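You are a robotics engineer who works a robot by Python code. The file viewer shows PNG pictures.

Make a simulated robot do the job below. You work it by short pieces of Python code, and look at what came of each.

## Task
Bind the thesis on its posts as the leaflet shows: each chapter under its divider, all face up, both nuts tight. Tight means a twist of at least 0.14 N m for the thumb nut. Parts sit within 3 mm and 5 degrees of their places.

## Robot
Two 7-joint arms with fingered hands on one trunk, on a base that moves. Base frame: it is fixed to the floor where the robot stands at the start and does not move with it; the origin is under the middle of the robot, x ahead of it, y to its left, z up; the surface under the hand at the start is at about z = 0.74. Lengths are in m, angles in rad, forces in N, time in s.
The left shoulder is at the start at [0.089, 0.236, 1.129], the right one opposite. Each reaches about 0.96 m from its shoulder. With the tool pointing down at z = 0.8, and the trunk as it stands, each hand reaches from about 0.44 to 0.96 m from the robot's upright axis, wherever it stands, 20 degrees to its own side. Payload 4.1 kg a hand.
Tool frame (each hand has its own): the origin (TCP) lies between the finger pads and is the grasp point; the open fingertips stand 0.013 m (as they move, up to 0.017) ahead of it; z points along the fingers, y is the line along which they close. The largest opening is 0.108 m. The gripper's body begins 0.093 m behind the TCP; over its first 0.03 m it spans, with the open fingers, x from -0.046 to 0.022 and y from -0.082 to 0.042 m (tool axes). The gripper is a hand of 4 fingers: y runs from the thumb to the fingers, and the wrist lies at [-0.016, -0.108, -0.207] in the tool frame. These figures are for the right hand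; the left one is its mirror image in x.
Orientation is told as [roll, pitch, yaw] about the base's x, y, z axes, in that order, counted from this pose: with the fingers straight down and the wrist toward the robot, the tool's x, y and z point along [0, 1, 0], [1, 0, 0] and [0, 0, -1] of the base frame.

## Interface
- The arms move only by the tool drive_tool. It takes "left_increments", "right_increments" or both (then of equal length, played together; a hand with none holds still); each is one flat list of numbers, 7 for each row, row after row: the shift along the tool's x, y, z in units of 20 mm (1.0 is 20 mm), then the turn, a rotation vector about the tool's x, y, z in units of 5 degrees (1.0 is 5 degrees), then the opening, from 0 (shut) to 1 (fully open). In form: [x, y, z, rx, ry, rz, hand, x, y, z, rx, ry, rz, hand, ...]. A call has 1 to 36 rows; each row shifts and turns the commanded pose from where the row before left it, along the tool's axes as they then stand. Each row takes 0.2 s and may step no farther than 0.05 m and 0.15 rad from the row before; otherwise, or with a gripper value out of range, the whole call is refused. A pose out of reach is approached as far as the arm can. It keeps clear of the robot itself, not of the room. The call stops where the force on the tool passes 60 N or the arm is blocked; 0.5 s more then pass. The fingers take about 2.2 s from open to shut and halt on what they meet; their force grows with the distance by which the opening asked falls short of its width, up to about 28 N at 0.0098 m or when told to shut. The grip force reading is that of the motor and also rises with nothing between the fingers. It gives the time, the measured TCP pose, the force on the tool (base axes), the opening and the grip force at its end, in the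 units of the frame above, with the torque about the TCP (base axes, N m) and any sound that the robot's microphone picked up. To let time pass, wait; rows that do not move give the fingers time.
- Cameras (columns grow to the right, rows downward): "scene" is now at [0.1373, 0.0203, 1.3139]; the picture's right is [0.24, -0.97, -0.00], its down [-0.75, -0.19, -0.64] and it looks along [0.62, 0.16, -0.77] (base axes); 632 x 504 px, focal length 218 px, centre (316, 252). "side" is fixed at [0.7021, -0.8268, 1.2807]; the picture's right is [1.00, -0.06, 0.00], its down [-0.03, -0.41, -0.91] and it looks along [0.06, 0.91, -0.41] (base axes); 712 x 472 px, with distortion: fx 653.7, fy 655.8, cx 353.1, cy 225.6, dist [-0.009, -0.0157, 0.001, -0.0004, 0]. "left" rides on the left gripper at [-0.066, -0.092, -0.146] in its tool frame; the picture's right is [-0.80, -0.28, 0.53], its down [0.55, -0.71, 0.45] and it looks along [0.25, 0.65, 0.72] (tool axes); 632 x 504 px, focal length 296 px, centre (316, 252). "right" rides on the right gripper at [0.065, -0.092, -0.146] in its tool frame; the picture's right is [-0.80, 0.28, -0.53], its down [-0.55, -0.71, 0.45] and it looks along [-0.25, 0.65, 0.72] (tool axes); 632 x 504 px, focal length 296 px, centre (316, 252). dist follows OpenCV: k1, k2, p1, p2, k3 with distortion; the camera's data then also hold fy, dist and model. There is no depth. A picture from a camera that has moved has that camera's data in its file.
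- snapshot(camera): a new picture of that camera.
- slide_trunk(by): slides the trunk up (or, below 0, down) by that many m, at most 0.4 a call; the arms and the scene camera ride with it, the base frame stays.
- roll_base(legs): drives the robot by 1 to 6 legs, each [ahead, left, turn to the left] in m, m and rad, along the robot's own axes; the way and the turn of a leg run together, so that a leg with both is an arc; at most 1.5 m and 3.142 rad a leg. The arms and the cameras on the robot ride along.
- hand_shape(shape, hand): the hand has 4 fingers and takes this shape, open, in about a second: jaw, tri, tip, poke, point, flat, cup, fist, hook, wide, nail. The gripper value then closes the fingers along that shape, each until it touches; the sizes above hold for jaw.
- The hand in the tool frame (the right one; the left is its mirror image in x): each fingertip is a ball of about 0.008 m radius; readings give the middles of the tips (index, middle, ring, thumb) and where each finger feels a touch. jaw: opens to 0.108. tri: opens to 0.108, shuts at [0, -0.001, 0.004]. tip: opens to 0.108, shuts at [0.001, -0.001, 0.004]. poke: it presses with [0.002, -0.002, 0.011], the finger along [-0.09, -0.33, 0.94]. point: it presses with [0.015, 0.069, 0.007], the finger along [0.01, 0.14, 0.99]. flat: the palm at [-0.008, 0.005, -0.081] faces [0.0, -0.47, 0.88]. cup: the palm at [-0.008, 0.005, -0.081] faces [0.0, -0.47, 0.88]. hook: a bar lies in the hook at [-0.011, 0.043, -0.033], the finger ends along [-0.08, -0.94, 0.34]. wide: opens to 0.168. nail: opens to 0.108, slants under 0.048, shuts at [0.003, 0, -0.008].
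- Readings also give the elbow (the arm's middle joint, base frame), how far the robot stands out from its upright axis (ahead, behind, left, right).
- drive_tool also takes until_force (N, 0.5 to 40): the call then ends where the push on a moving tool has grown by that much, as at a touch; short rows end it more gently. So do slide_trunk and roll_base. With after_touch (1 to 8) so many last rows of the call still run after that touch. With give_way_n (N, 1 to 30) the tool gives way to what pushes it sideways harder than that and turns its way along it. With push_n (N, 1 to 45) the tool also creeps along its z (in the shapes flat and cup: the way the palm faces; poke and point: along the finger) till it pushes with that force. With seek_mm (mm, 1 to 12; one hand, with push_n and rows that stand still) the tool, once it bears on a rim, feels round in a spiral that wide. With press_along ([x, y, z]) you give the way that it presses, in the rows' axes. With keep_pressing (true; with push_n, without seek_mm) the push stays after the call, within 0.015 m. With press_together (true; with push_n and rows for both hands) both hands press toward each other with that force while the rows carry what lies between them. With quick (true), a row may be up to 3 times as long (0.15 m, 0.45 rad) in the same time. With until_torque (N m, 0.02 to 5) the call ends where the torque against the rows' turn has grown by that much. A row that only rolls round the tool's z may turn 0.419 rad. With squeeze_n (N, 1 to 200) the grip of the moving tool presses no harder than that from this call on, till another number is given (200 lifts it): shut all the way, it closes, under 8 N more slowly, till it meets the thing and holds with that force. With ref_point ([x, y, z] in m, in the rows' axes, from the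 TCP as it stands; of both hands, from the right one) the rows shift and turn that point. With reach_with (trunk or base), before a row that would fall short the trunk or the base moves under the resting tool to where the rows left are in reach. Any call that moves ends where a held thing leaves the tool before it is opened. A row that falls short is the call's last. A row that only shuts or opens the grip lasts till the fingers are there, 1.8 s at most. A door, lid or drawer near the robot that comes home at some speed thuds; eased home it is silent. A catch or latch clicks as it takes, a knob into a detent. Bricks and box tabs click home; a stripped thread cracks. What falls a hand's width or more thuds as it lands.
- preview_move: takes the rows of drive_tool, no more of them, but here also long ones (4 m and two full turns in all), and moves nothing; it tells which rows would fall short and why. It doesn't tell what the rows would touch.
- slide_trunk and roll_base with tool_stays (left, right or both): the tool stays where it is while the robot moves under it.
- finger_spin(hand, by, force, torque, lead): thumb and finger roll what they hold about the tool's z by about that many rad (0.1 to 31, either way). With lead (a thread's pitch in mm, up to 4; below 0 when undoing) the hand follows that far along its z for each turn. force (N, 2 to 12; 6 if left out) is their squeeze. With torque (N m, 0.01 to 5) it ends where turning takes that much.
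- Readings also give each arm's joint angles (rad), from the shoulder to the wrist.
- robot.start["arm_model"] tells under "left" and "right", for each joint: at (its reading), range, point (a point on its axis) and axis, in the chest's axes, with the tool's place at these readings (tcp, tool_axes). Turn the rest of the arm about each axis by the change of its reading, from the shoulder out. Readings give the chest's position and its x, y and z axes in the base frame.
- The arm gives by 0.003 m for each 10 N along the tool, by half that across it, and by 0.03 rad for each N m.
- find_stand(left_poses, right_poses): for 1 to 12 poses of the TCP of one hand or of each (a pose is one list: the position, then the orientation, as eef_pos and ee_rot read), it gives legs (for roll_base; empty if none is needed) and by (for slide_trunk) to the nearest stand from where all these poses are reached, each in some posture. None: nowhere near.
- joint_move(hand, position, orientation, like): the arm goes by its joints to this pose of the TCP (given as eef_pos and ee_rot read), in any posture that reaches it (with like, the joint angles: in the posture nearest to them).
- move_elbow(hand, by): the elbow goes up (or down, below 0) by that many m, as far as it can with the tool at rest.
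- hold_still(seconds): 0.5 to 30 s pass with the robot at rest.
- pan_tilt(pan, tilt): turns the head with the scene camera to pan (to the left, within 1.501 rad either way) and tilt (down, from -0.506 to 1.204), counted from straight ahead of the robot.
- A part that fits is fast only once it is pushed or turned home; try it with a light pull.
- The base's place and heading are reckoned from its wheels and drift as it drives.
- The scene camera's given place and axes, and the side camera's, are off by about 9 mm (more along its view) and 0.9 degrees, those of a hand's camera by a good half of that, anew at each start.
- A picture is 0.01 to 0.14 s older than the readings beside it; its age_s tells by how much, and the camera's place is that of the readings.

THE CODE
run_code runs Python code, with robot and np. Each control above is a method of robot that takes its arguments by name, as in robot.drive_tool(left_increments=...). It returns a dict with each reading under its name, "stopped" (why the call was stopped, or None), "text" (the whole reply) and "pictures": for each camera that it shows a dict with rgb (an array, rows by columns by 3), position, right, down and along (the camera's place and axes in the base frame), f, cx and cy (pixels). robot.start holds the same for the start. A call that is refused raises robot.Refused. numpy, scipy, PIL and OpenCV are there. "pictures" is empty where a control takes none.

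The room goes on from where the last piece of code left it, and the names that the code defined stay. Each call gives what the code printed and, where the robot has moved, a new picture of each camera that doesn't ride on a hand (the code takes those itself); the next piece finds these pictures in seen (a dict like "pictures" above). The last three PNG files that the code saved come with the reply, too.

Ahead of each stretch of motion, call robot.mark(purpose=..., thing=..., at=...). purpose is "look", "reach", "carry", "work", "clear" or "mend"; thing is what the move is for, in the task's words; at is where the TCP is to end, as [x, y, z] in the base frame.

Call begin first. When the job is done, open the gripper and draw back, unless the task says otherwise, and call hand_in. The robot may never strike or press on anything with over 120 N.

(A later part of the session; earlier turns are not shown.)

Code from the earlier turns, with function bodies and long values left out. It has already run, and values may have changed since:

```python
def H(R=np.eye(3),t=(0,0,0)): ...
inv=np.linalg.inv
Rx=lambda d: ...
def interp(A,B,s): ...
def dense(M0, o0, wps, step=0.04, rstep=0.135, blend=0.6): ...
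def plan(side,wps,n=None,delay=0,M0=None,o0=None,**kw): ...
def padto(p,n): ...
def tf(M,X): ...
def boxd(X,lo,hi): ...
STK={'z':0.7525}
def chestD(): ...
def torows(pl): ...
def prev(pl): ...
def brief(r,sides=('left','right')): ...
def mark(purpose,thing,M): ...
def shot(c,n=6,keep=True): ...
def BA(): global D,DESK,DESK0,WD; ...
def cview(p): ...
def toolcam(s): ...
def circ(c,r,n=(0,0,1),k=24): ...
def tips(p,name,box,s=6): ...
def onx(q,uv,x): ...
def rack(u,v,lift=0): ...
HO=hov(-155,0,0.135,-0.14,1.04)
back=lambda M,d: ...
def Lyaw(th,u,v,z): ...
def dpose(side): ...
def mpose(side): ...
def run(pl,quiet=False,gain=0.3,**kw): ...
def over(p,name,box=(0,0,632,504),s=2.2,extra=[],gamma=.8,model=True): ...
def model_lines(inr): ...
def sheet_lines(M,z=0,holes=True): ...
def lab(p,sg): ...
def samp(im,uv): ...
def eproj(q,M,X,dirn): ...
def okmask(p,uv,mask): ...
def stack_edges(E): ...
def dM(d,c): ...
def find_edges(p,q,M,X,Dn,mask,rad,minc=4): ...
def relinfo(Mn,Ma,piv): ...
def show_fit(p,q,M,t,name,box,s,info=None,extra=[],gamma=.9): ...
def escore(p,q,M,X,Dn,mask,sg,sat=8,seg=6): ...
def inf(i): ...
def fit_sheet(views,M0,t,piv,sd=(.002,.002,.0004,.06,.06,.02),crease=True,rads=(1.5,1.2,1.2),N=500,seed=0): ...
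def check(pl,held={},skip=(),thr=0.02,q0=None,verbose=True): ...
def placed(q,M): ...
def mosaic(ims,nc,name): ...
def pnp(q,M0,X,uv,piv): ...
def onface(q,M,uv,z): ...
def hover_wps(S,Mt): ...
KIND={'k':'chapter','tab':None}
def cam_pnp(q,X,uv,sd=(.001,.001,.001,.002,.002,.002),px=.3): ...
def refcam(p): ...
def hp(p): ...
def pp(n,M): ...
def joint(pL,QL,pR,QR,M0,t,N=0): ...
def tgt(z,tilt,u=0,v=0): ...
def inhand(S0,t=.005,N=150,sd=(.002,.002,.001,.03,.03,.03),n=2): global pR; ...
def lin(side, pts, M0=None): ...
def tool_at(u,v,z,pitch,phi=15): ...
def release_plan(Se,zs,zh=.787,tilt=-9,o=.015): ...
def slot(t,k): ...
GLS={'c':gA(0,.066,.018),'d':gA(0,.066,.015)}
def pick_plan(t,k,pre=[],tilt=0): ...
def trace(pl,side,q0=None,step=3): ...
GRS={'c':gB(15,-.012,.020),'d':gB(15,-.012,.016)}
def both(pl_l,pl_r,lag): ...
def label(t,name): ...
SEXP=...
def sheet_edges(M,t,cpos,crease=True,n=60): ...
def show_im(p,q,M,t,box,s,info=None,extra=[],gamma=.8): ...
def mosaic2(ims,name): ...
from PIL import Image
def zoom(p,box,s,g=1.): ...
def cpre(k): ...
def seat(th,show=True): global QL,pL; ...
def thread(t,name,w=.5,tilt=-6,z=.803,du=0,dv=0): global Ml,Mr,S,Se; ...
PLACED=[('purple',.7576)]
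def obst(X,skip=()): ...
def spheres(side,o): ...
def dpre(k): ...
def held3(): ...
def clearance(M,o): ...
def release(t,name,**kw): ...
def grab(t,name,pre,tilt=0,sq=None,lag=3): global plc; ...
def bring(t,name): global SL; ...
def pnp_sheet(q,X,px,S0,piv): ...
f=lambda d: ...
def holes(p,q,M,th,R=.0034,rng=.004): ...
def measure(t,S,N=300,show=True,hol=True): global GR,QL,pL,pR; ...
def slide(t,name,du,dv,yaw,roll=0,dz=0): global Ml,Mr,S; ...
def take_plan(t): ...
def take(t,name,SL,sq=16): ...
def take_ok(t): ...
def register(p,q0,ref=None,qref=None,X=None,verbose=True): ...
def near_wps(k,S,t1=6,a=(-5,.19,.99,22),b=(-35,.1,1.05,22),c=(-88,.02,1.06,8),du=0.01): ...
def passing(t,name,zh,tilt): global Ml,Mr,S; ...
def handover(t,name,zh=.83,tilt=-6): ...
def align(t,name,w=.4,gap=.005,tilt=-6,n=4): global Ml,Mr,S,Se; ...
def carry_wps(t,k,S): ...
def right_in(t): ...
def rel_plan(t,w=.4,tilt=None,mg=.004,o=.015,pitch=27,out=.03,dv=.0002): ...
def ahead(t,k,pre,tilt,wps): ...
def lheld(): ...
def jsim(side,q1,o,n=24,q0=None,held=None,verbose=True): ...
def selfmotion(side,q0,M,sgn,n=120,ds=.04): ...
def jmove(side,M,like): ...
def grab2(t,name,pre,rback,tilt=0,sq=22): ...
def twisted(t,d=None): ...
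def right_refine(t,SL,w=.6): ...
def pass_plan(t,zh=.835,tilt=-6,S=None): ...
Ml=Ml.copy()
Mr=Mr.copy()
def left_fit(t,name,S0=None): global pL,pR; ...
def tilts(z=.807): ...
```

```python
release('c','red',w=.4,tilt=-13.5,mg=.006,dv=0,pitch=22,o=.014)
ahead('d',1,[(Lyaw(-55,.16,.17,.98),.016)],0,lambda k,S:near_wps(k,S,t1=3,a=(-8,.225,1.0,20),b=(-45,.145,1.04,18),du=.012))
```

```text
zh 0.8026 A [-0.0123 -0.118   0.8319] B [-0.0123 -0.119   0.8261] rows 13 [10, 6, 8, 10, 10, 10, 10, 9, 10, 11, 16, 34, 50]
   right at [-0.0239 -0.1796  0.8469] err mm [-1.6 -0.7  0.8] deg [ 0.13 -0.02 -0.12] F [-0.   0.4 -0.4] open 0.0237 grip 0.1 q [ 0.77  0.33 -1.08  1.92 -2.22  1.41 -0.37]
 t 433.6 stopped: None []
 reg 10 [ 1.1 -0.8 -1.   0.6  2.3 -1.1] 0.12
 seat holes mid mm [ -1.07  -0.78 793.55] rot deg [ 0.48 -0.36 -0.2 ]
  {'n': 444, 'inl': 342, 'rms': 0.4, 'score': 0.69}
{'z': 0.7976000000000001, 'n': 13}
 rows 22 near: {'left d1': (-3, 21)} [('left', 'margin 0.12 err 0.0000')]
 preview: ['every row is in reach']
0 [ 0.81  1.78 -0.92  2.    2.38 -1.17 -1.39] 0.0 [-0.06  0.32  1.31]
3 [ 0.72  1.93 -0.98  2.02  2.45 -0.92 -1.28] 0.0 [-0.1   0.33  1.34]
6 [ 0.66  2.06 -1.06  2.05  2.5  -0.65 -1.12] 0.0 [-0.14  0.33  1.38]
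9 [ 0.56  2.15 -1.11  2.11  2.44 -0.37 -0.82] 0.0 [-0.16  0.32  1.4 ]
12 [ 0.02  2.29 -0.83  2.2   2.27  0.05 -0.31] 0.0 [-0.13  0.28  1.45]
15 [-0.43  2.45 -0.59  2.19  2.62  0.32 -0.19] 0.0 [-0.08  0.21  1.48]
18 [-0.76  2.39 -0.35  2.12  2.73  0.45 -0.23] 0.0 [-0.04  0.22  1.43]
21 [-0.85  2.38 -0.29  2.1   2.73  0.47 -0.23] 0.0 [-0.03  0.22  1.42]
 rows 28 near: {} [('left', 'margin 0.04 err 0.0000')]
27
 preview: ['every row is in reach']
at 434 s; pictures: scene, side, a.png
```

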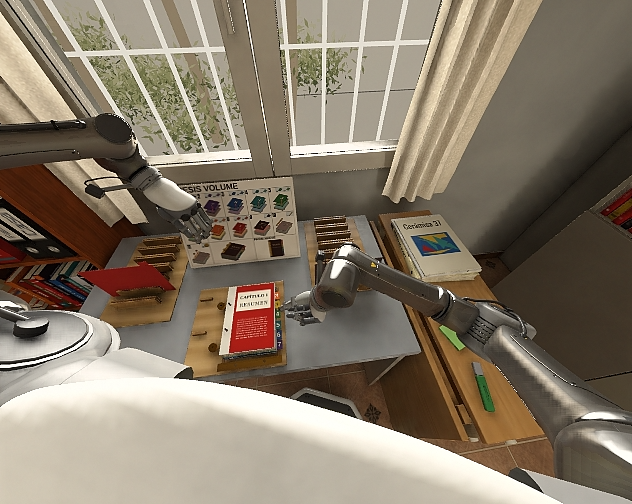

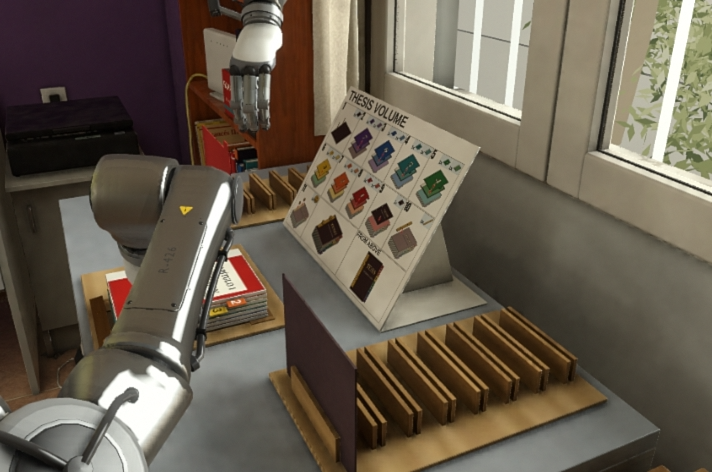

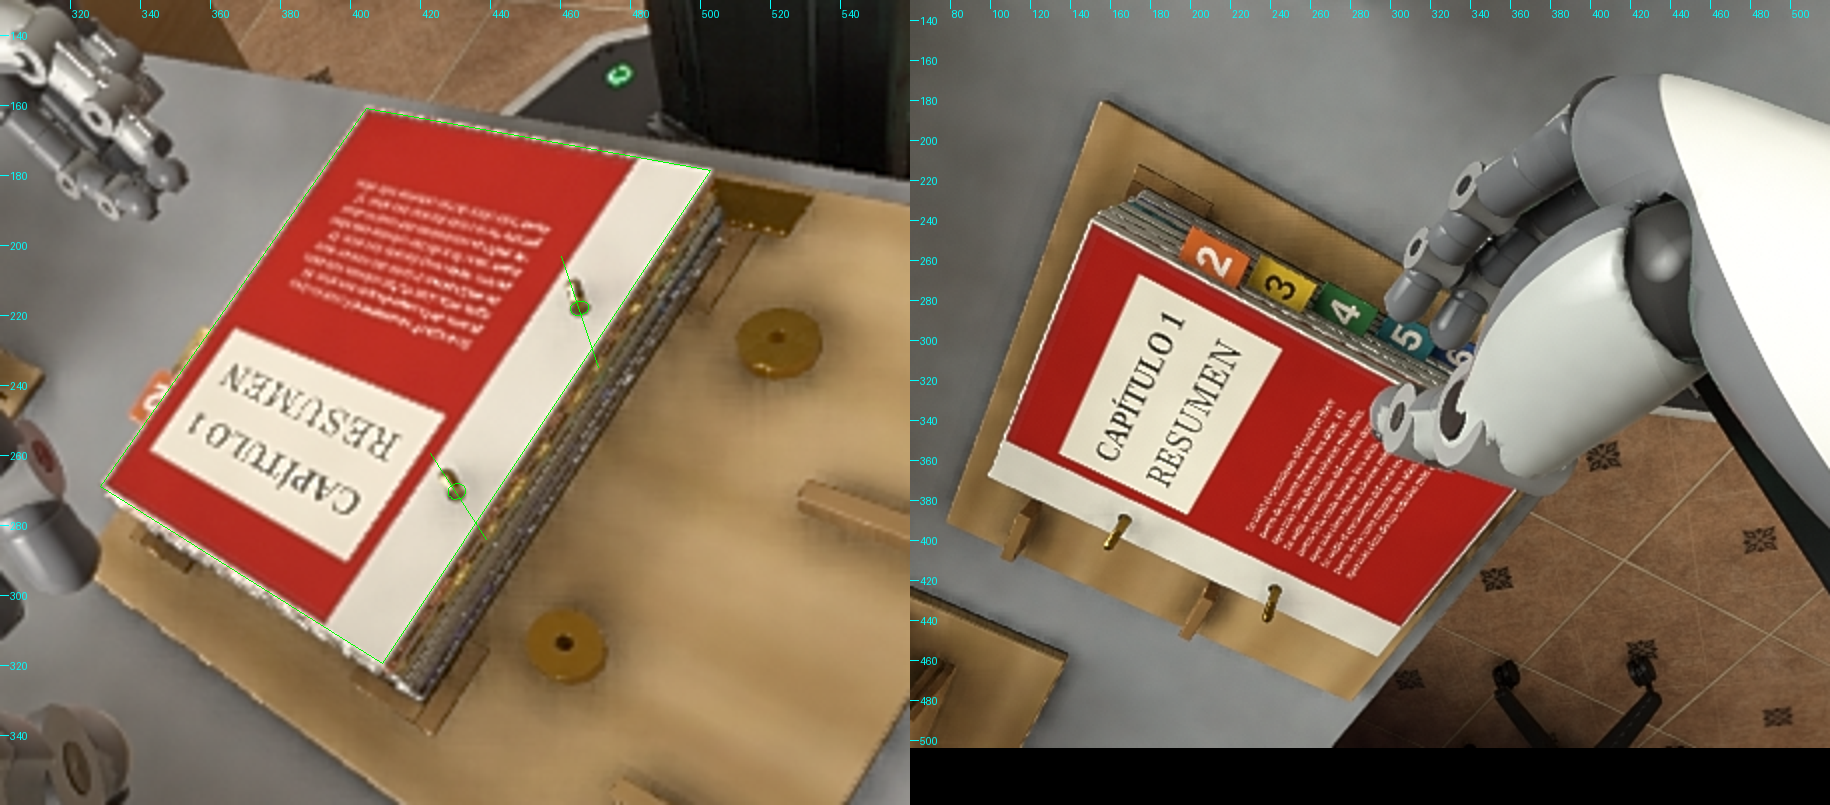

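```python
def pick_lean(k,tilt=6):
    u,v=slot('d',k); G=GLS['d']; T=lambda x:H(Rx(x)); o=.0135
    p=plan('left',[(Lyaw(-60,.18,.17,.985)@T(14),.016),(rack(u,v,.07)@G@T(tilt+8),o),(rack(u,v,.035)@G@T(tilt+2),o,1.4),(rack(u,v)@G@T(tilt),o,2.2)]); return p+[(p[-1][0],0.)]
pl={'left':pick_lean(1)}; low,q=check(pl,thr=.03); prev(pl); trace(pl,'left')
S0=twisted('d'); lp=plan('left',near_wps(1,S0,t1=8,a=(-12,.225,.99,22),b=(-50,.145,1.03,18),du=.015),M0=pl['left'][-1][0],o0=0)
low,q2=check({'left':lp},held={'left':inv(S0)},skip=('d1','rackD','desk'),thr=.05,q0={'left':q['left']}); print(q2['left'].round(2))
```

```text
rows 22 near: {'left d1': (-3, 21)} [('left', 'margin 0.34 err 0.0000')]
 preview: ['every row is in reach']
0 [ 0.81  1.77 -0.92  2.    2.38 -1.18 -1.38] 0.0 [-0.06  0.32  1.31]
3 [ 0.76  1.89 -0.97  2.02  2.31 -1.   -1.14] 0.0 [-0.09  0.33  1.34]
6 [ 0.71  1.97 -1.01  2.05  2.16 -0.83 -0.79] 0.0 [-0.11  0.33  1.36]
9 [ 0.63  2.05 -1.05  2.09  1.96 -0.66 -0.35] 0.0 [-0.13  0.33  1.37]
12 [ 0.51  2.12 -1.1   2.15  1.7  -0.48  0.19] 0.0 [-0.15  0.32  1.39]
15 [ 0.42  2.16 -1.18  2.17  1.28 -0.39  0.88] 0.0 [-0.15  0.32  1.41]
18 [ 0.67  2.06 -1.68  2.09  0.28 -0.26  1.75] 0.0 [-0.15  0.34  1.37]
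21 [ 0.73  2.03 -1.78  2.04  0.11 -0.24  1.91] 0.0 [-0.14  0.34  1.35]
 rows 27 near: {'left sheet leaflet': (44, 17)} [('left', 'margin 0.24 err 0.0000')]
[ 0.81  1.28 -0.55  2.06  2.26 -1.72 -1.42]
at 434 s; pictures: scene, side
```

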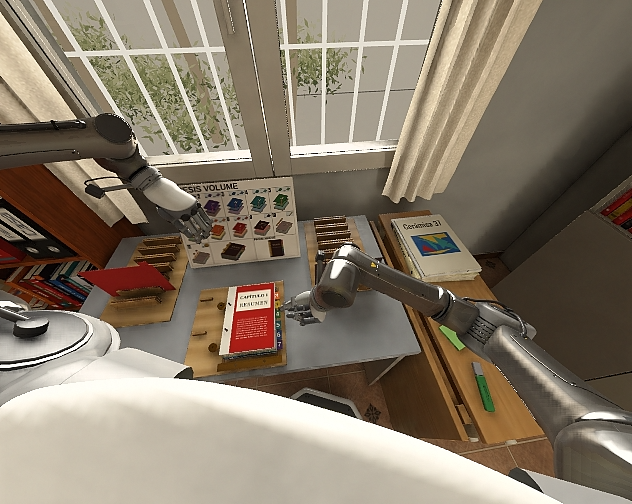

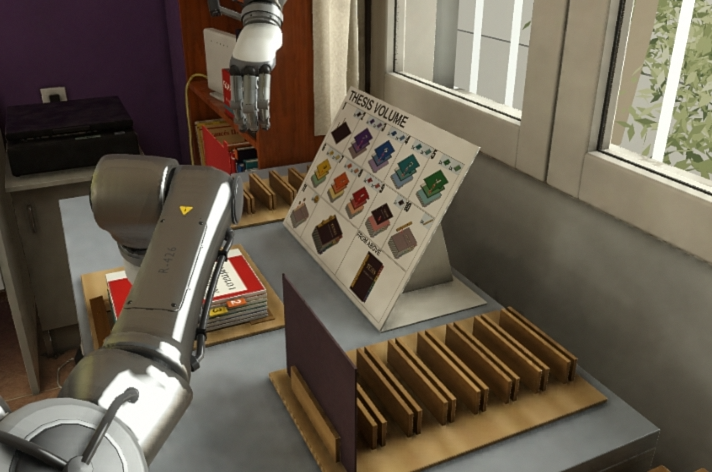

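```python
lp=[(M,(.019 if 0<o<.0195 else o)) for M,o in pick_lean(1)]; pl={'left':lp}
mark('reach',label('d','red'),lp[-1][0]); run(pl,squeeze_n=16)
S0=twisted('d'); plc=both(plan('left',near_wps(1,S0,t1=8,a=(-12,.225,.99,22),b=(-50,.145,1.03,18),du=.015)),right_in('d'),3)
low,_=check(plc,held={'left':inv(S0)},skip=('d1','rackD','desk'),thr=.04)
if lheld() and 'every row is in reach' in prev(plc) and min(v[0] for k,v in low.items() if k[0]=='left sheet')>.01: bring('d','red')
```

```text
left at [0.153  0.2555 0.8825] err mm [-0.7  1.8  1.2] deg [ 0.11 -0.04  0.14] F [-0.1 -0.1  0.2] open 0.0003 grip 16.0 q [ 0.78  2.05 -1.83  2.06  0.12 -0.25  1.88]
 t 439.5 stopped: None ['left_touch: [[-0.0093, -0.0001, 0.0054], [0.0095, 0.0008, 0.0043], [0.0268, -0.0001, 0.0018], [-0.0007, -0.0014, 0.003]]']
 rows 30 near: {'hands ': (37, 29), 'left sheet right': (21, 27)} [('left', 'margin 0.23 err 0.0000'), ('right', 'margin 0.45 err 0.0000')]
 preview: ['every row is in reach']
   left at [ 0.1047 -0.0808  1.0248] err mm [-2.4 -0.6 -0.2] deg [-0.02  0.1  -0.04] F [ 0.2 -0.1  0.3] open 0.0003 grip 16.3 q [ 0.87  1.34 -0.65  2.08  2.29 -1.66 -1.46]
   right at [ 0.1454 -0.1628  1.074 ] err mm [-0.2 -0.2  1.7] deg [ 0.06  0.03 -0.21] F [-0.1 -0.6 -0.8] open 0.0297 grip 0.1 q [ 1.48  0.32 -1.05  1.52 -1.88  1.13 -2.38]
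 t 446.0 stopped: None ['left_touch: [[-0.0094, 0.0016, 0.0039], [0.0088, -0.0005, 0.0045], [0.0271, 0.0, 0.0005], [-0.0008, -0.0013, 0.0034]]']
 left in hand pivot shift mm [ 0.7  0.6 -0.1] rot deg [-1.59 -5.43 -2.59] {'n': 184, 'inl': 159, 'rms': 0.29, 'score': 0.718}
at 446 s; pictures: scene, side, a.png, b.png
```

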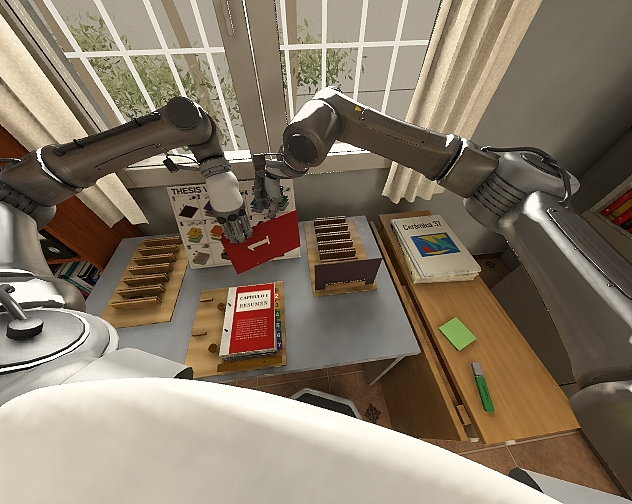

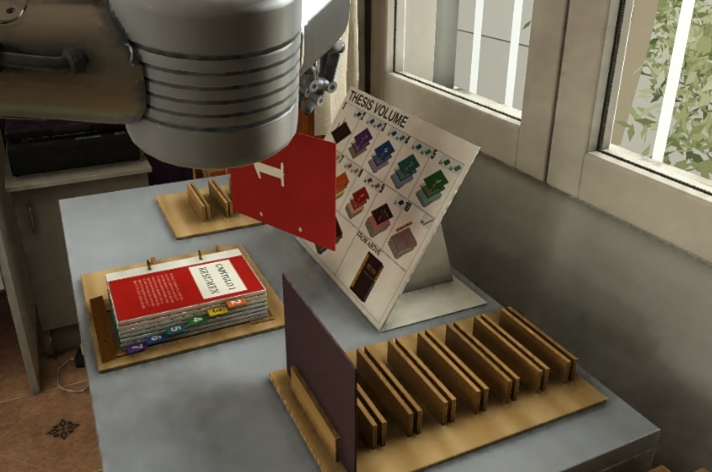

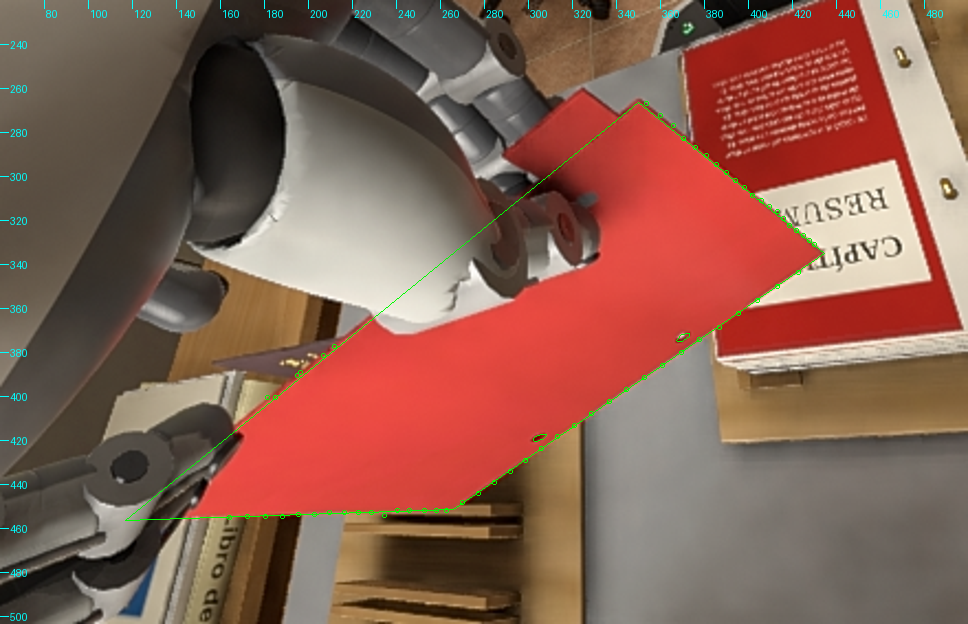

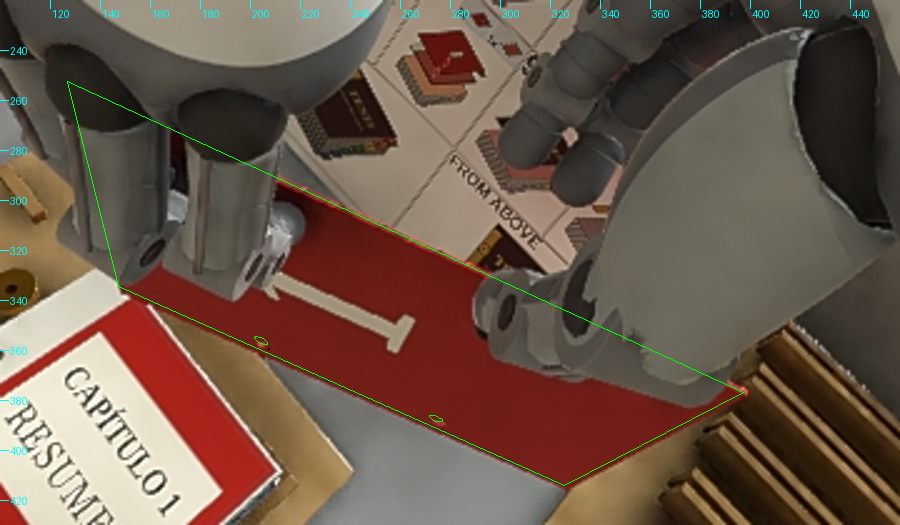

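```python
SEXP['d']=inv(GRS['d'])@dM(np.r_[-.0001,.001,.0008,np.radians([2.1,1,.3])],GRS['d'][:3,3])
handover('d','red',zh=.831,tilt=-12)
```

```text
rows 6 near: {'hands ': (28, 5), 'left sheet right': (0, 5)} [('right', 'margin 0.61 err 0.0000')]
 preview: ['every row is in reach']
   right at [ 0.1384 -0.1506  1.0232] err mm [0.7 0.5 0.6] deg [ 0.12 -0.1   0.16] F [0.2 0.1 0. ] open 0.0 grip 16.1 q [ 1.42  0.28 -1.1   1.52 -1.96  1.09 -2.34]
 t 449.1 stopped: None ['left_touch: [[-0.008, 0.0013, 0.0046], [0.0086, 0.0, 0.004], [0.0262, -0.0009, 0.0002], [-0.0011, -0.0007, 0.0028]]', 'right_touch: [[0.0089, 0.0, 0.0043], [-0.0098, -0.0005, 0.0035], -, [0.0011, -0.0023, 0.0029]]']
 held True
 rows 26 near: {'right sheet left': (10, 0)} [('left', 'margin 0.32 err 0.0000'), ('right', 'margin 0.59 err 0.0000')]
 preview: ['every row is in reach']
   left at [0.1506 0.0441 0.9991] err mm [ 0.6 -0.9 -0.9] deg [-0.44 -0.22 -0.1 ] F [ 0.7 -0.9  0. ] open 0.0194 grip 0.0 q [ 0.59  1.74 -0.66  2.    2.35 -1.22 -1.37]
   right at [-0.012  -0.1189  0.8546] err mm [-0.1 -0.4 -0.8] deg [-0.23 -0.03  0.04] F [ 0.6 -0.3 -0.3] open 0.0 grip 15.6 q [ 0.6   0.23 -1.02  1.87 -2.31  1.22 -0.39]
 t 456.0 stopped: None ['right_touch: [[0.0089, 0.0003, 0.0036], [-0.0076, -0.0014, 0.0042], -, [0.0011, -0.0017, 0.0027]]']
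 in hand pivot shift mm [ 0.2 -0.5  1.9] rot deg [2.42 1.87 0.61] {'n': 229, 'inl': 213, 'rms': 0.25, 'score': 0.732}
 reg 11 [ 0.7 -0.  -0.3 -1.   0.3 -1.4] 0.12
 right holes mid mm [ -0.69  -1.97 830.74] rot deg [-11.81   0.9    0.25]
 left holes mid mm [  0.94  -0.23 830.08] rot deg [-11.45   0.96   0.15]
  {'n': 213, 'inl': 205, 'rms': 0.24, 'score': 0.717}
 holes near [-38.8   -0.3  830.87] far [ 40.79  -0.16 829.56] mid [  0.99  -0.23 830.22] yaw 0.11
{-9: (0.3, -1.9), -10: (2.4, 0.3), -11: (4.6, 2.3), -12: (6.8, 4.4), -13: (9.1, 6.7), -14: (11.5, 8.9), -15: (13.8, 11.2)}
at 456 s; pictures: scene, side, a.png
```

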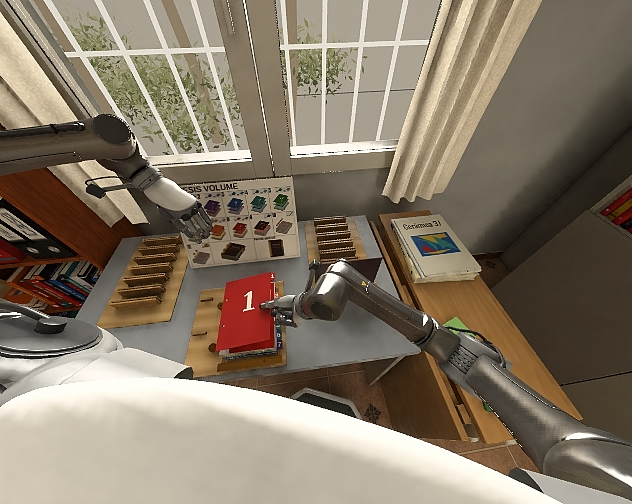

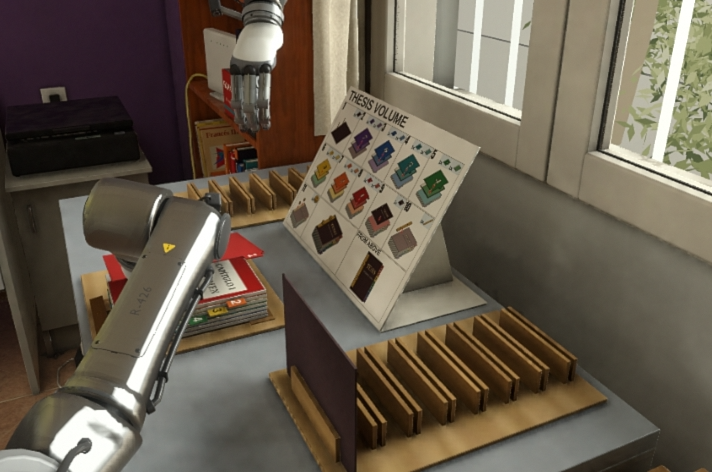

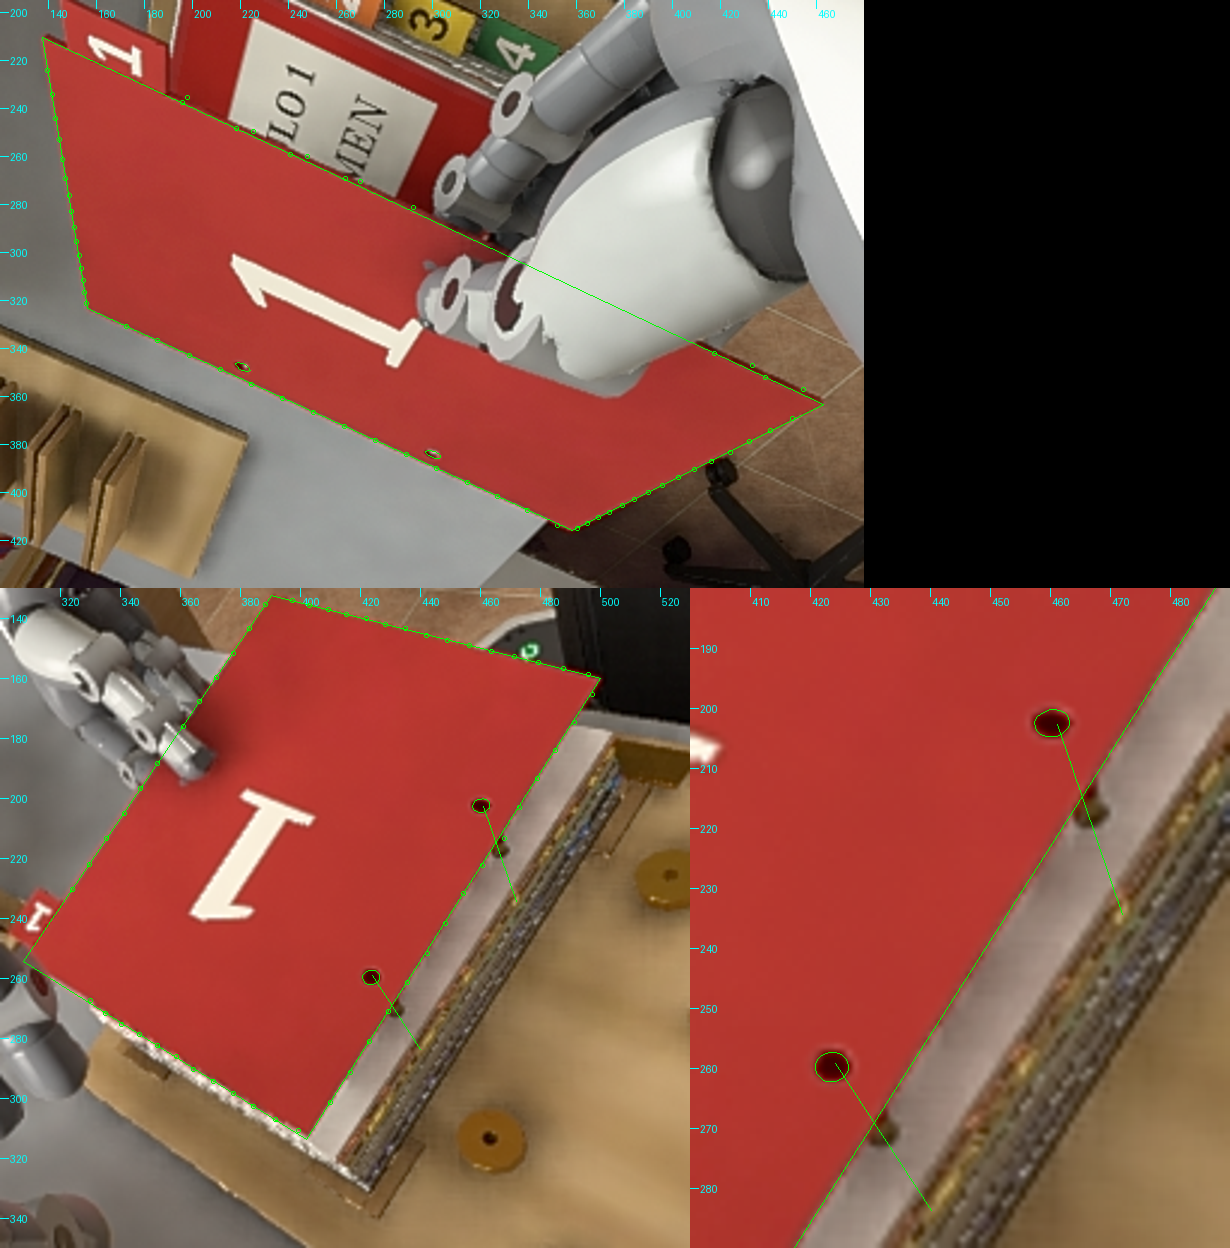

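```python
align('d','red',w=.25,tilt=-12.3,n=2)
```

```text
right at [-0.0141 -0.1194  0.8448] err mm [-1.  -1.7 -0.8] deg [ 0.06 -0.15 -0.3 ] F [-0.6 -0.1 -1. ] open 0.0 grip 16.2 q [ 0.58  0.24 -1.03  1.87 -2.34  1.2  -0.39]
 t 457.3 stopped: None ['right_touch: [[0.0095, -0.001, 0.0043], [-0.0097, -0.0012, 0.0044], -, [0.0009, -0.0021, 0.0032]]']
 in hand pivot shift mm [ 0.2 -0.3  1.8] rot deg [2.47 1.93 0.33] {'n': 229, 'inl': 220, 'rms': 0.26, 'score': 0.74}
 reg 9 [ 0.3  0.  -0.7 -0.8  0.4 -1.2] 0.1
 right holes mid mm [ -0.18  -1.3  821.26] rot deg [-12.26  -0.02  -0.32]
 left holes mid mm [  0.86  -0.66 820.5 ] rot deg [-11.88  -0.11  -0.44]
  {'n': 216, 'inl': 195, 'rms': 0.33, 'score': 0.727}
 holes near [-38.39  -0.39 820.73] far [ 41.19  -1.23 820.95] mid [  1.4   -0.81 820.84] yaw -0.60
at 457 s; pictures: scene, side, a.png
```

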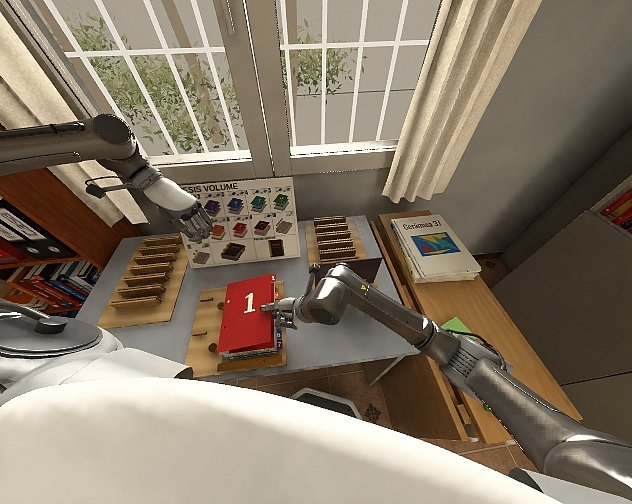

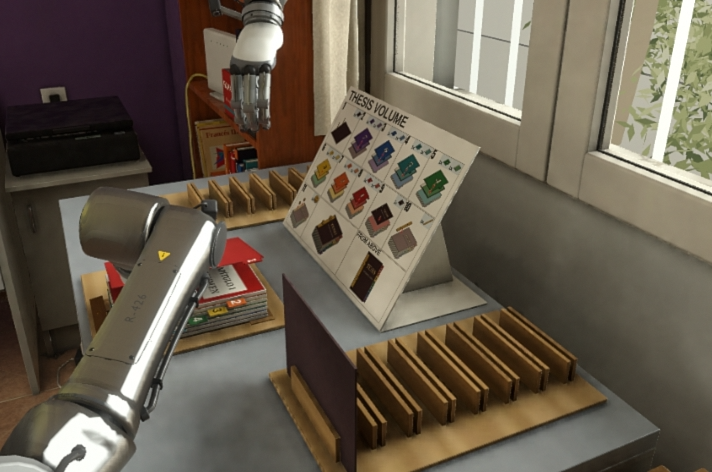

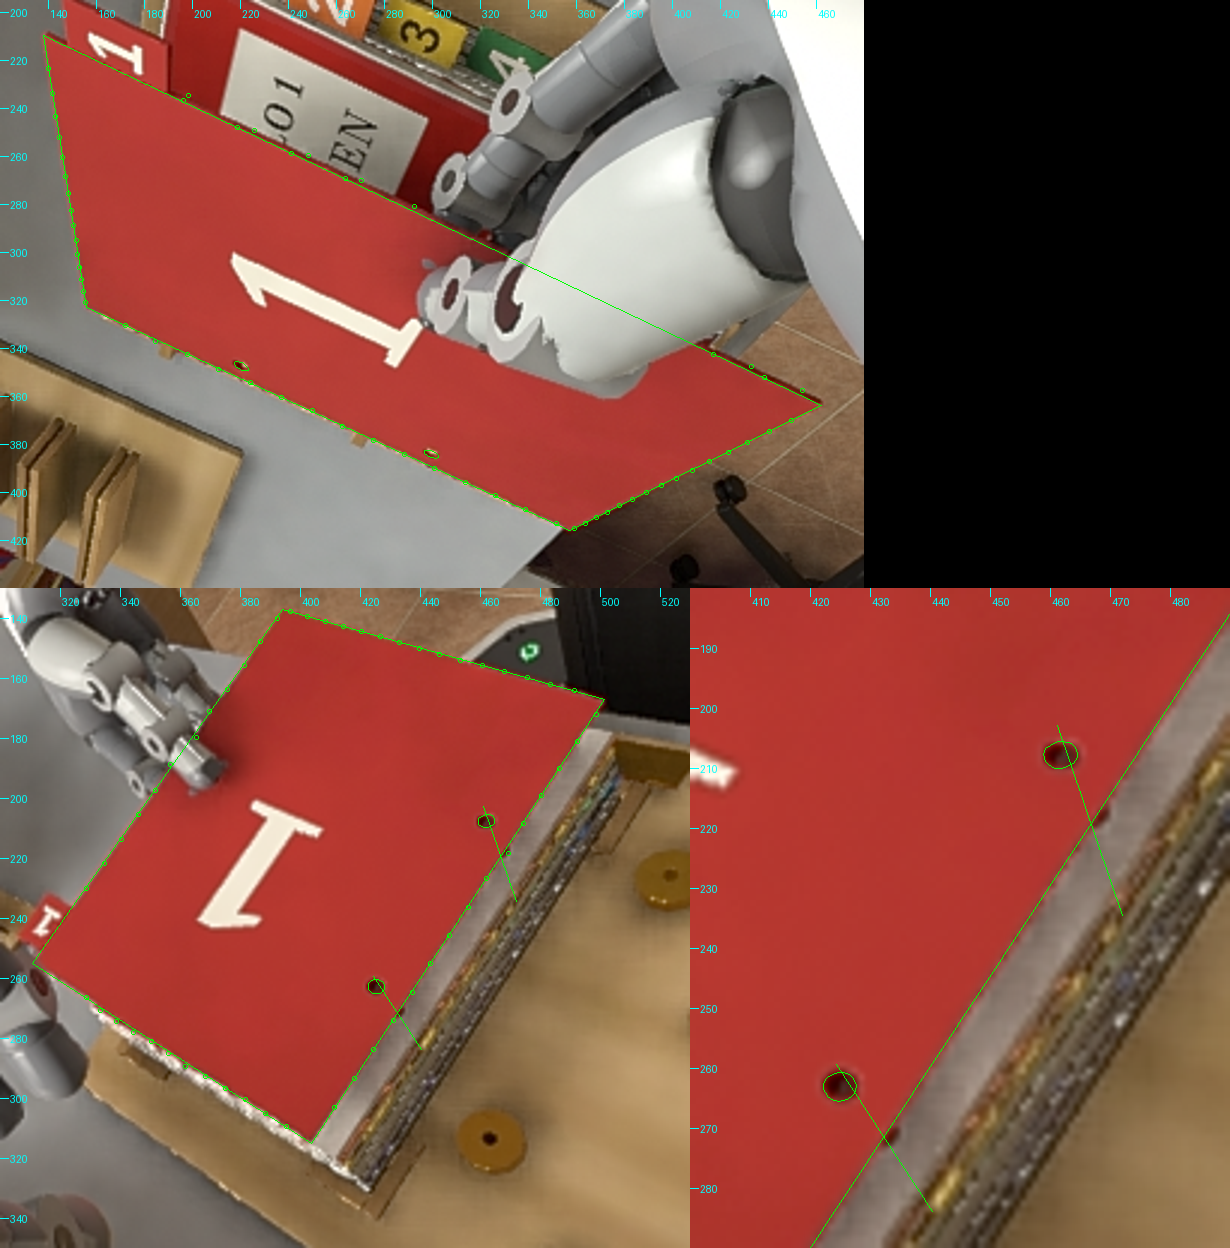

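```python
thread('d','red',w=.25,z=.806,tilt=-12.3,du=.0001,dv=.0001)
```

```text
right at [-0.0125 -0.1177  0.8296] err mm [ 0.6 -1.  -1.4] deg [-0.37 -0.05  0.04] F [ 0.4  0.1 -0.2] open 0.0 grip 15.6 q [ 0.58  0.23 -1.05  1.84 -2.34  1.17 -0.42]
 t 459.4 stopped: None ['right_touch: [[0.01, 0.0003, 0.0034], [-0.0092, -0.0006, 0.0037], -, [0.0009, -0.0017, 0.0025]]']
 in hand pivot shift mm [ 0.2 -0.5  1.8] rot deg [1.57 2.16 0.53] {'n': 223, 'inl': 201, 'rms': 0.29, 'score': 0.74}
 reg 11 [ 0.2 -0.1 -0.6 -0.8  0.3 -1.1] 0.14
 right holes mid mm [ -1.32  -0.95 803.24] rot deg [-13.55   0.27   0.35]
 left holes mid mm [ -0.38  -0.19 801.75] rot deg [-13.27   0.14   0.3 ]
  {'n': 218, 'inl': 200, 'rms': 0.3, 'score': 0.718}
at 459 s; pictures: scene, side, a.png
```

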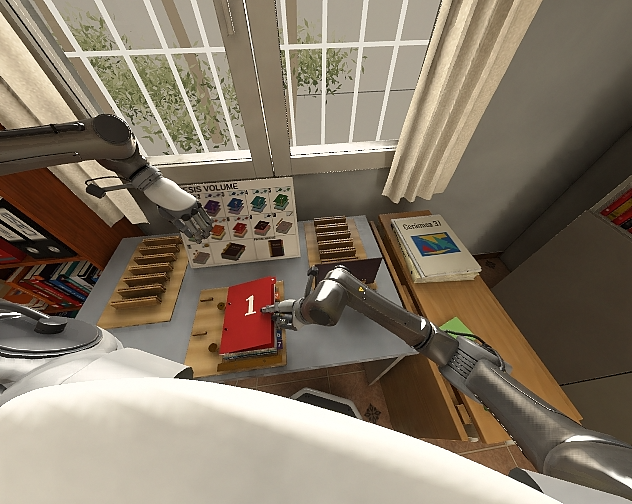

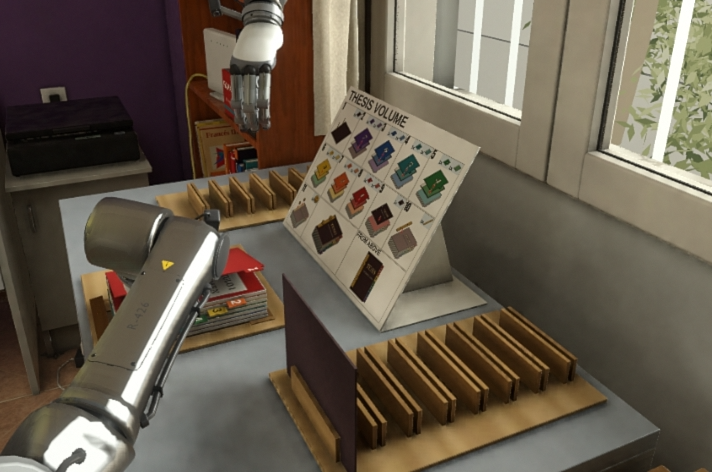

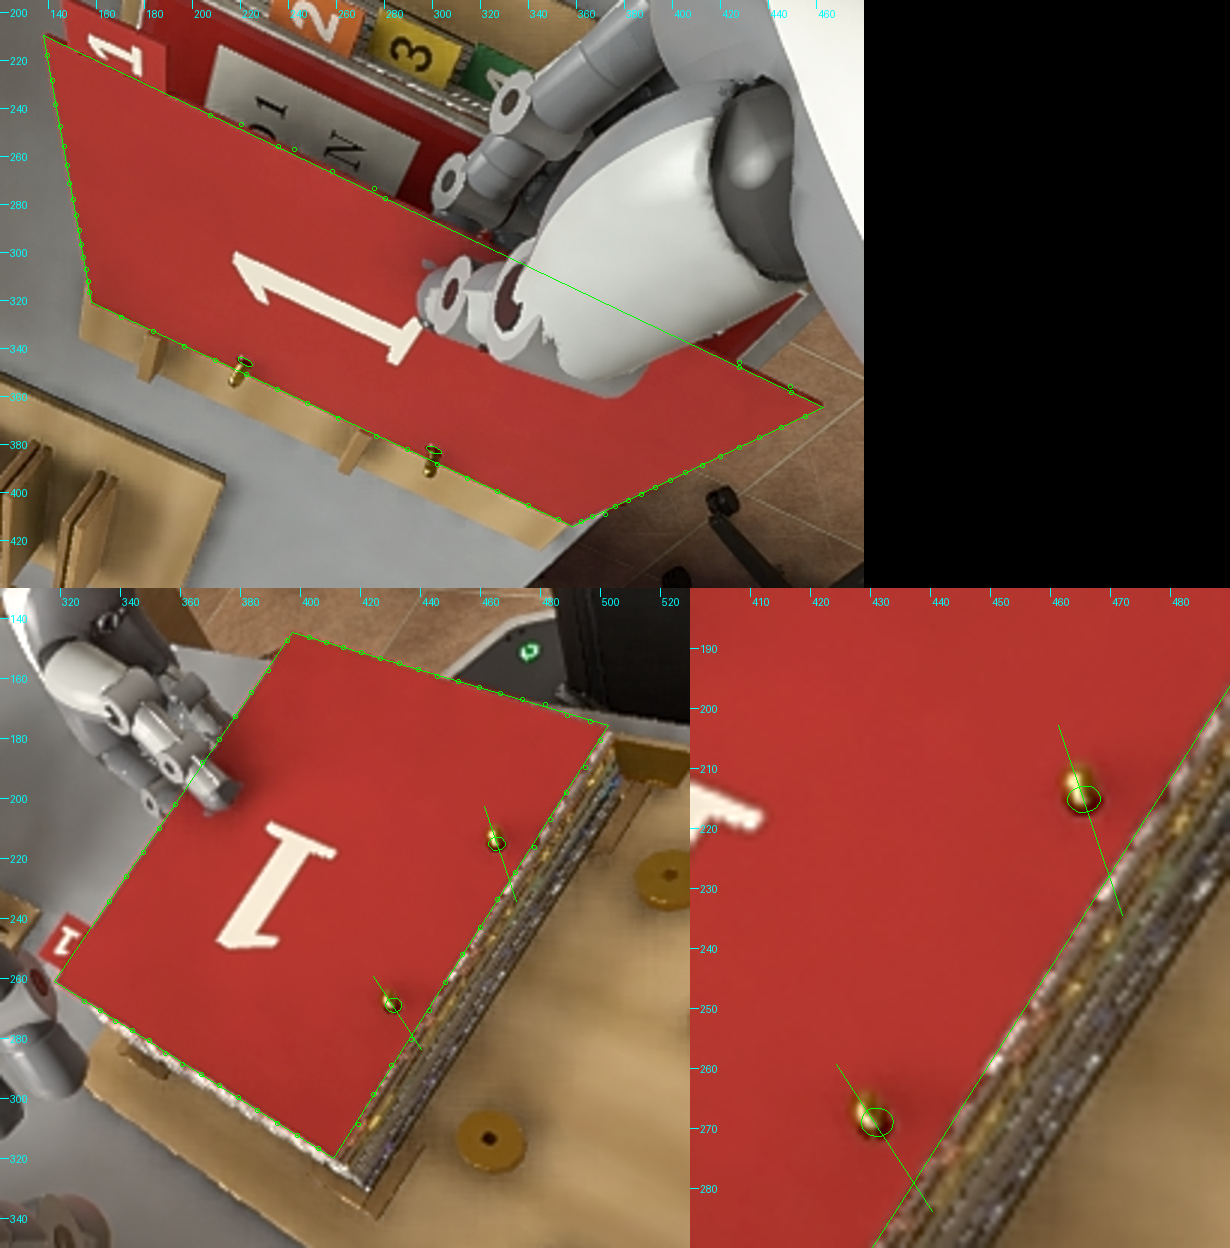

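```python
rp=rel_plan('d',w=.3,tilt=-14,mg=.005,pitch=15,o=.014,dv=0)
E=rp[-1][0].copy(); E[0,3]=-.10; E[2,3]-=.005
rp=rp[:-2]+plan('right',[(H(t=(-.012,-.024,.008))@rp[-3][0],.022),(E,.022)],M0=rp[-3][0],o0=.014,step=.03)[1:]
pl={'right':rp}; check(pl,thr=.015)
if 'every row is in reach' in prev(pl):
    mark('clear',label('d','red'),rp[-1][0]); run(pl); STK['z']+=.002; STK['n']+=1; PLACED.append(('red',STK['z'])); seat(.002)
    for tl in (0,5):
        pl={'left':pick_plan('c',0,pre=[(Lyaw(-85,.14,-.04,1.03),.02),(Lyaw(-35,.13,-.27,1.02),.018)],tilt=tl)}; check(pl,thr=.05); prev(pl)
```

```text
zh 0.8022 A [-0.0131 -0.1167  0.831 ] B [-0.0131 -0.1177  0.8306] rows 12 [4, 5, 6, 7, 8, 8, 8, 9, 10, 14, 32, 47]
 rows 15 near: {'right stack': (4, 0)} [('right', 'margin 0.33 err 0.0000')]
 preview: ['every row is in reach']
   right at [-0.1007 -0.1777  0.8451] err mm [-0.8 -0.  -0.5] deg [ 0.01  0.   -0.11] F [ 1.  -0.6  1.1] open 0.0202 grip 0.1 q [ 0.61  0.34 -1.12  2.2  -2.47  1.55 -0.18]
 t 464.0 stopped: None []
 reg 11 [ 0.5 -0.1 -0.7 -1.1  0.4 -1.4] 0.1
 seat holes mid mm [ -0.7    0.31 797.49] rot deg [ 0.42 -0.17 -0.14]
  {'n': 228, 'inl': 227, 'rms': 0.2, 'score': 0.719}
 rows 22 near: {'left c0': (-4, 21), 'hands ': (25, 20)} [('left', 'margin 0.01 err 0.0000')]
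 preview: ['left hand would fall short: row 20 (row 20: the arm would meet the other arm; short by 0.012 m and 0.0 rad; the last pose is in reach with the trunk moved by -0.05 m; with reach_with the robot looks for a place from which the rows are in reach)']
 rows 22 near: {'left c0': (-4, 21), 'hands ': (38, 20)} [('left', 'margin 0.01 err 0.0000')]
 preview: ['every row is in reach']
at 464 s; pictures: scene, side, a.png
```

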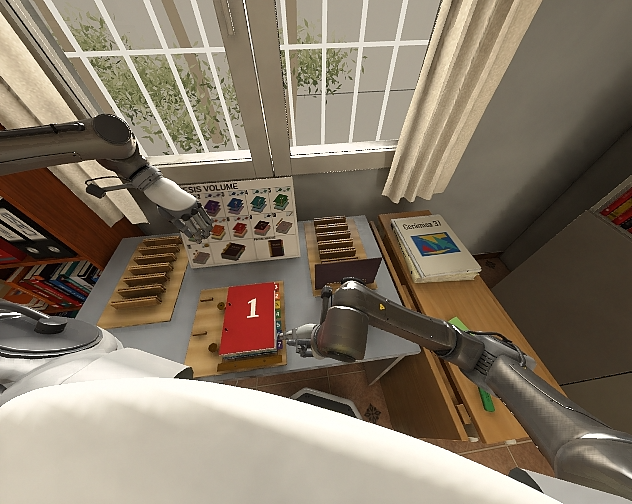

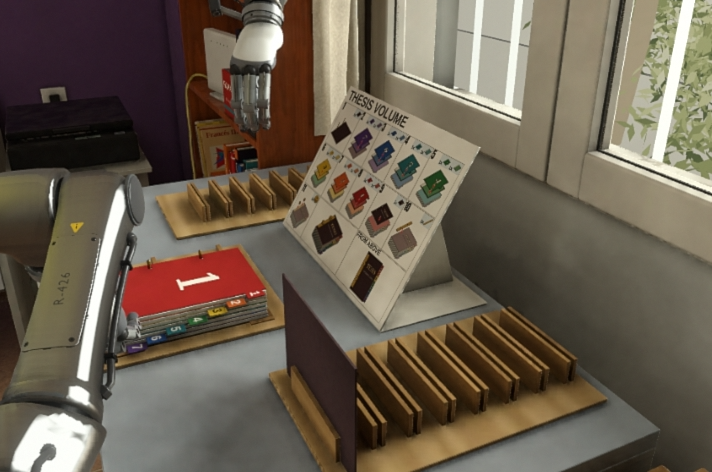

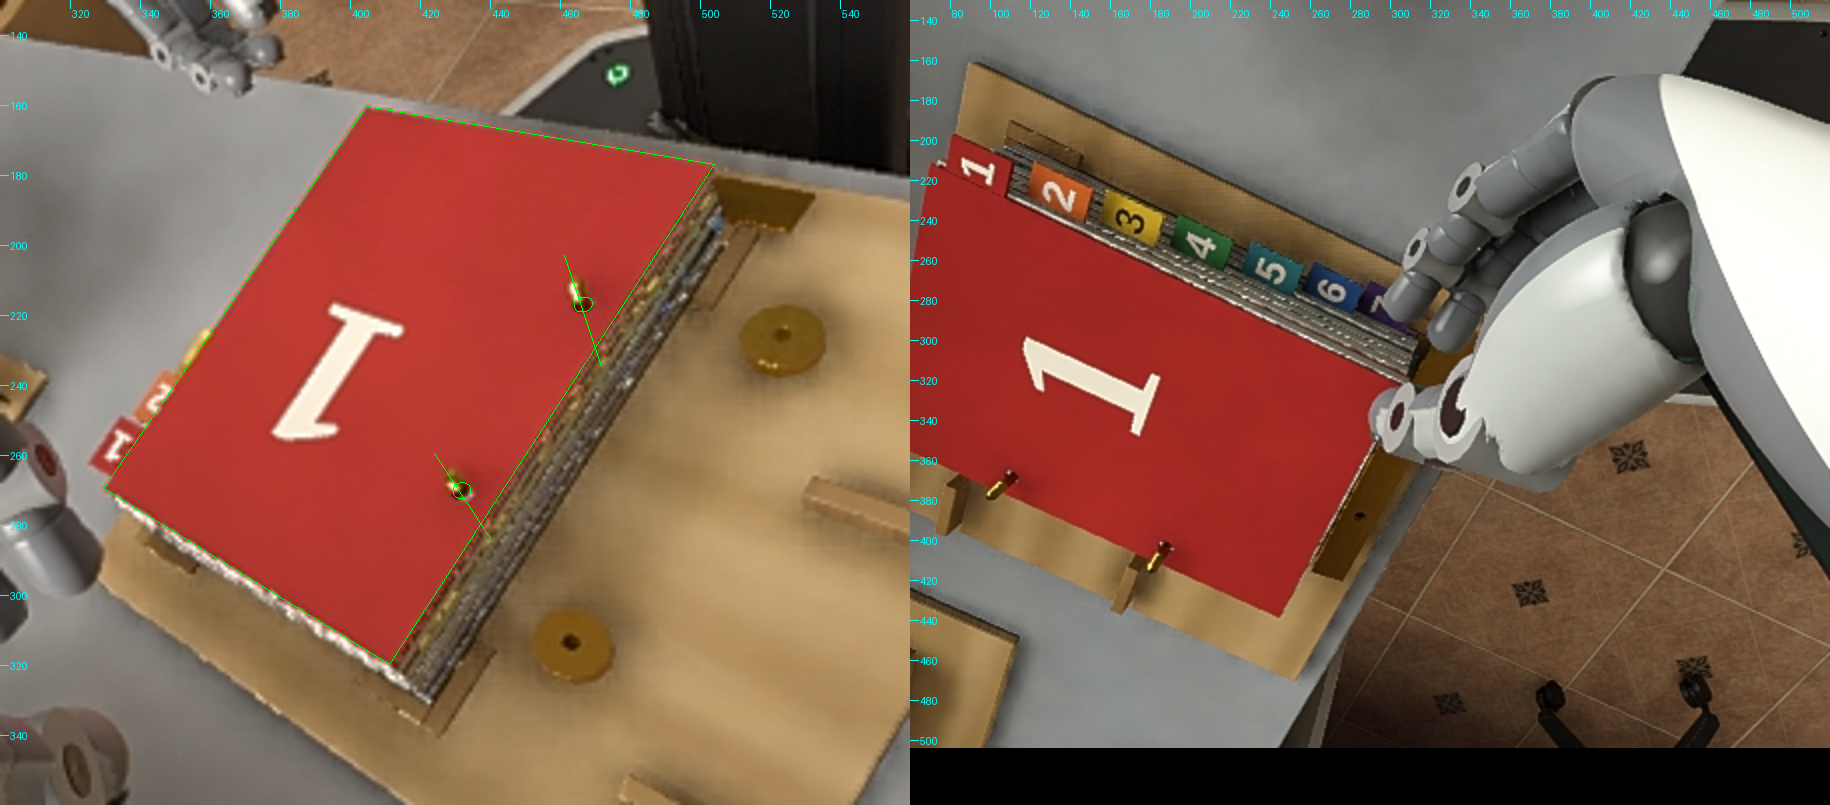

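```python
KIND['thk']=.003
T=lambda x:H(Rx(x))
if grab2('c','cover',[(Lyaw(-85,.155,-.04,1.02)@T(3),.02),(Lyaw(-35,.14,-.27,1.01)@T(8),.018)],0,tilt=7,sq=22):
    pL=shot('left',2,keep=False); Image.fromarray(pL['rgb']).resize((1264,1008),Image.BICUBIC).save('a.png')
    def cover_wps(S):
        G=GLS['c']; u,v=slot('c',0)
        return [(rack(u,v,.055)@G@T(6),0,2.),(rack(u+.015,v+.01,.14)@G@T(6),0),(Lyaw(-60,.125,-.35,1.05)@T(3),0),(Lyaw(-125,.115,-.17,1.05),0),(HO@inv(S),0)]
    S0=twisted('c',(-2,-6,-6)); plc=both(plan('left',cover_wps(S0)),right_in('c'),4)
    for d in ((-2,0,-28),(-2,-7,-2)): check(plc,held={'left':inv(twisted('c',d))},skip=('c0','desk'),thr=.04)
    prev(plc)
```

```text
rows 22 near: {'left c0': (-4, 21)} [('left', 'margin 0.09 err 0.0000')]
 preview: ['every row is in reach']
   left at [ 0.0872 -0.4349  0.8755] err mm [ 1.2 -0.4 -0.3] deg [ 0.23 -0.01 -0.33] F [ 1.  -0.9 -0.8] open 0.0008 grip 22.2 q [ 1.29  0.44 -1.53  1.96  0.81 -1.69  2.19]
 t 470.7 stopped: None ['left_touch: [[-0.007, 0.0, 0.0041], [0.01, 0.0005, 0.0042], [0.0285, -0.0005, 0.0021], [-0.0009, -0.0033, 0.0018]]']
 rows 32 near: {'left sheet rackC': (-10, 0), 'hands ': (36, 31)} [('left', 'margin 0.20 err 0.0000'), ('right', 'margin 0.33 err 0.0000')]
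 rows 32 near: {'left sheet rackC': (-11, 0), 'hands ': (36, 31), 'left sheet right': (14, 29)} [('left', 'margin 0.20 err 0.0000'), ('right', 'margin 0.33 err 0.0000')]
 preview: ['every row is in reach']
at 471 s; pictures: scene, side, a.png
```

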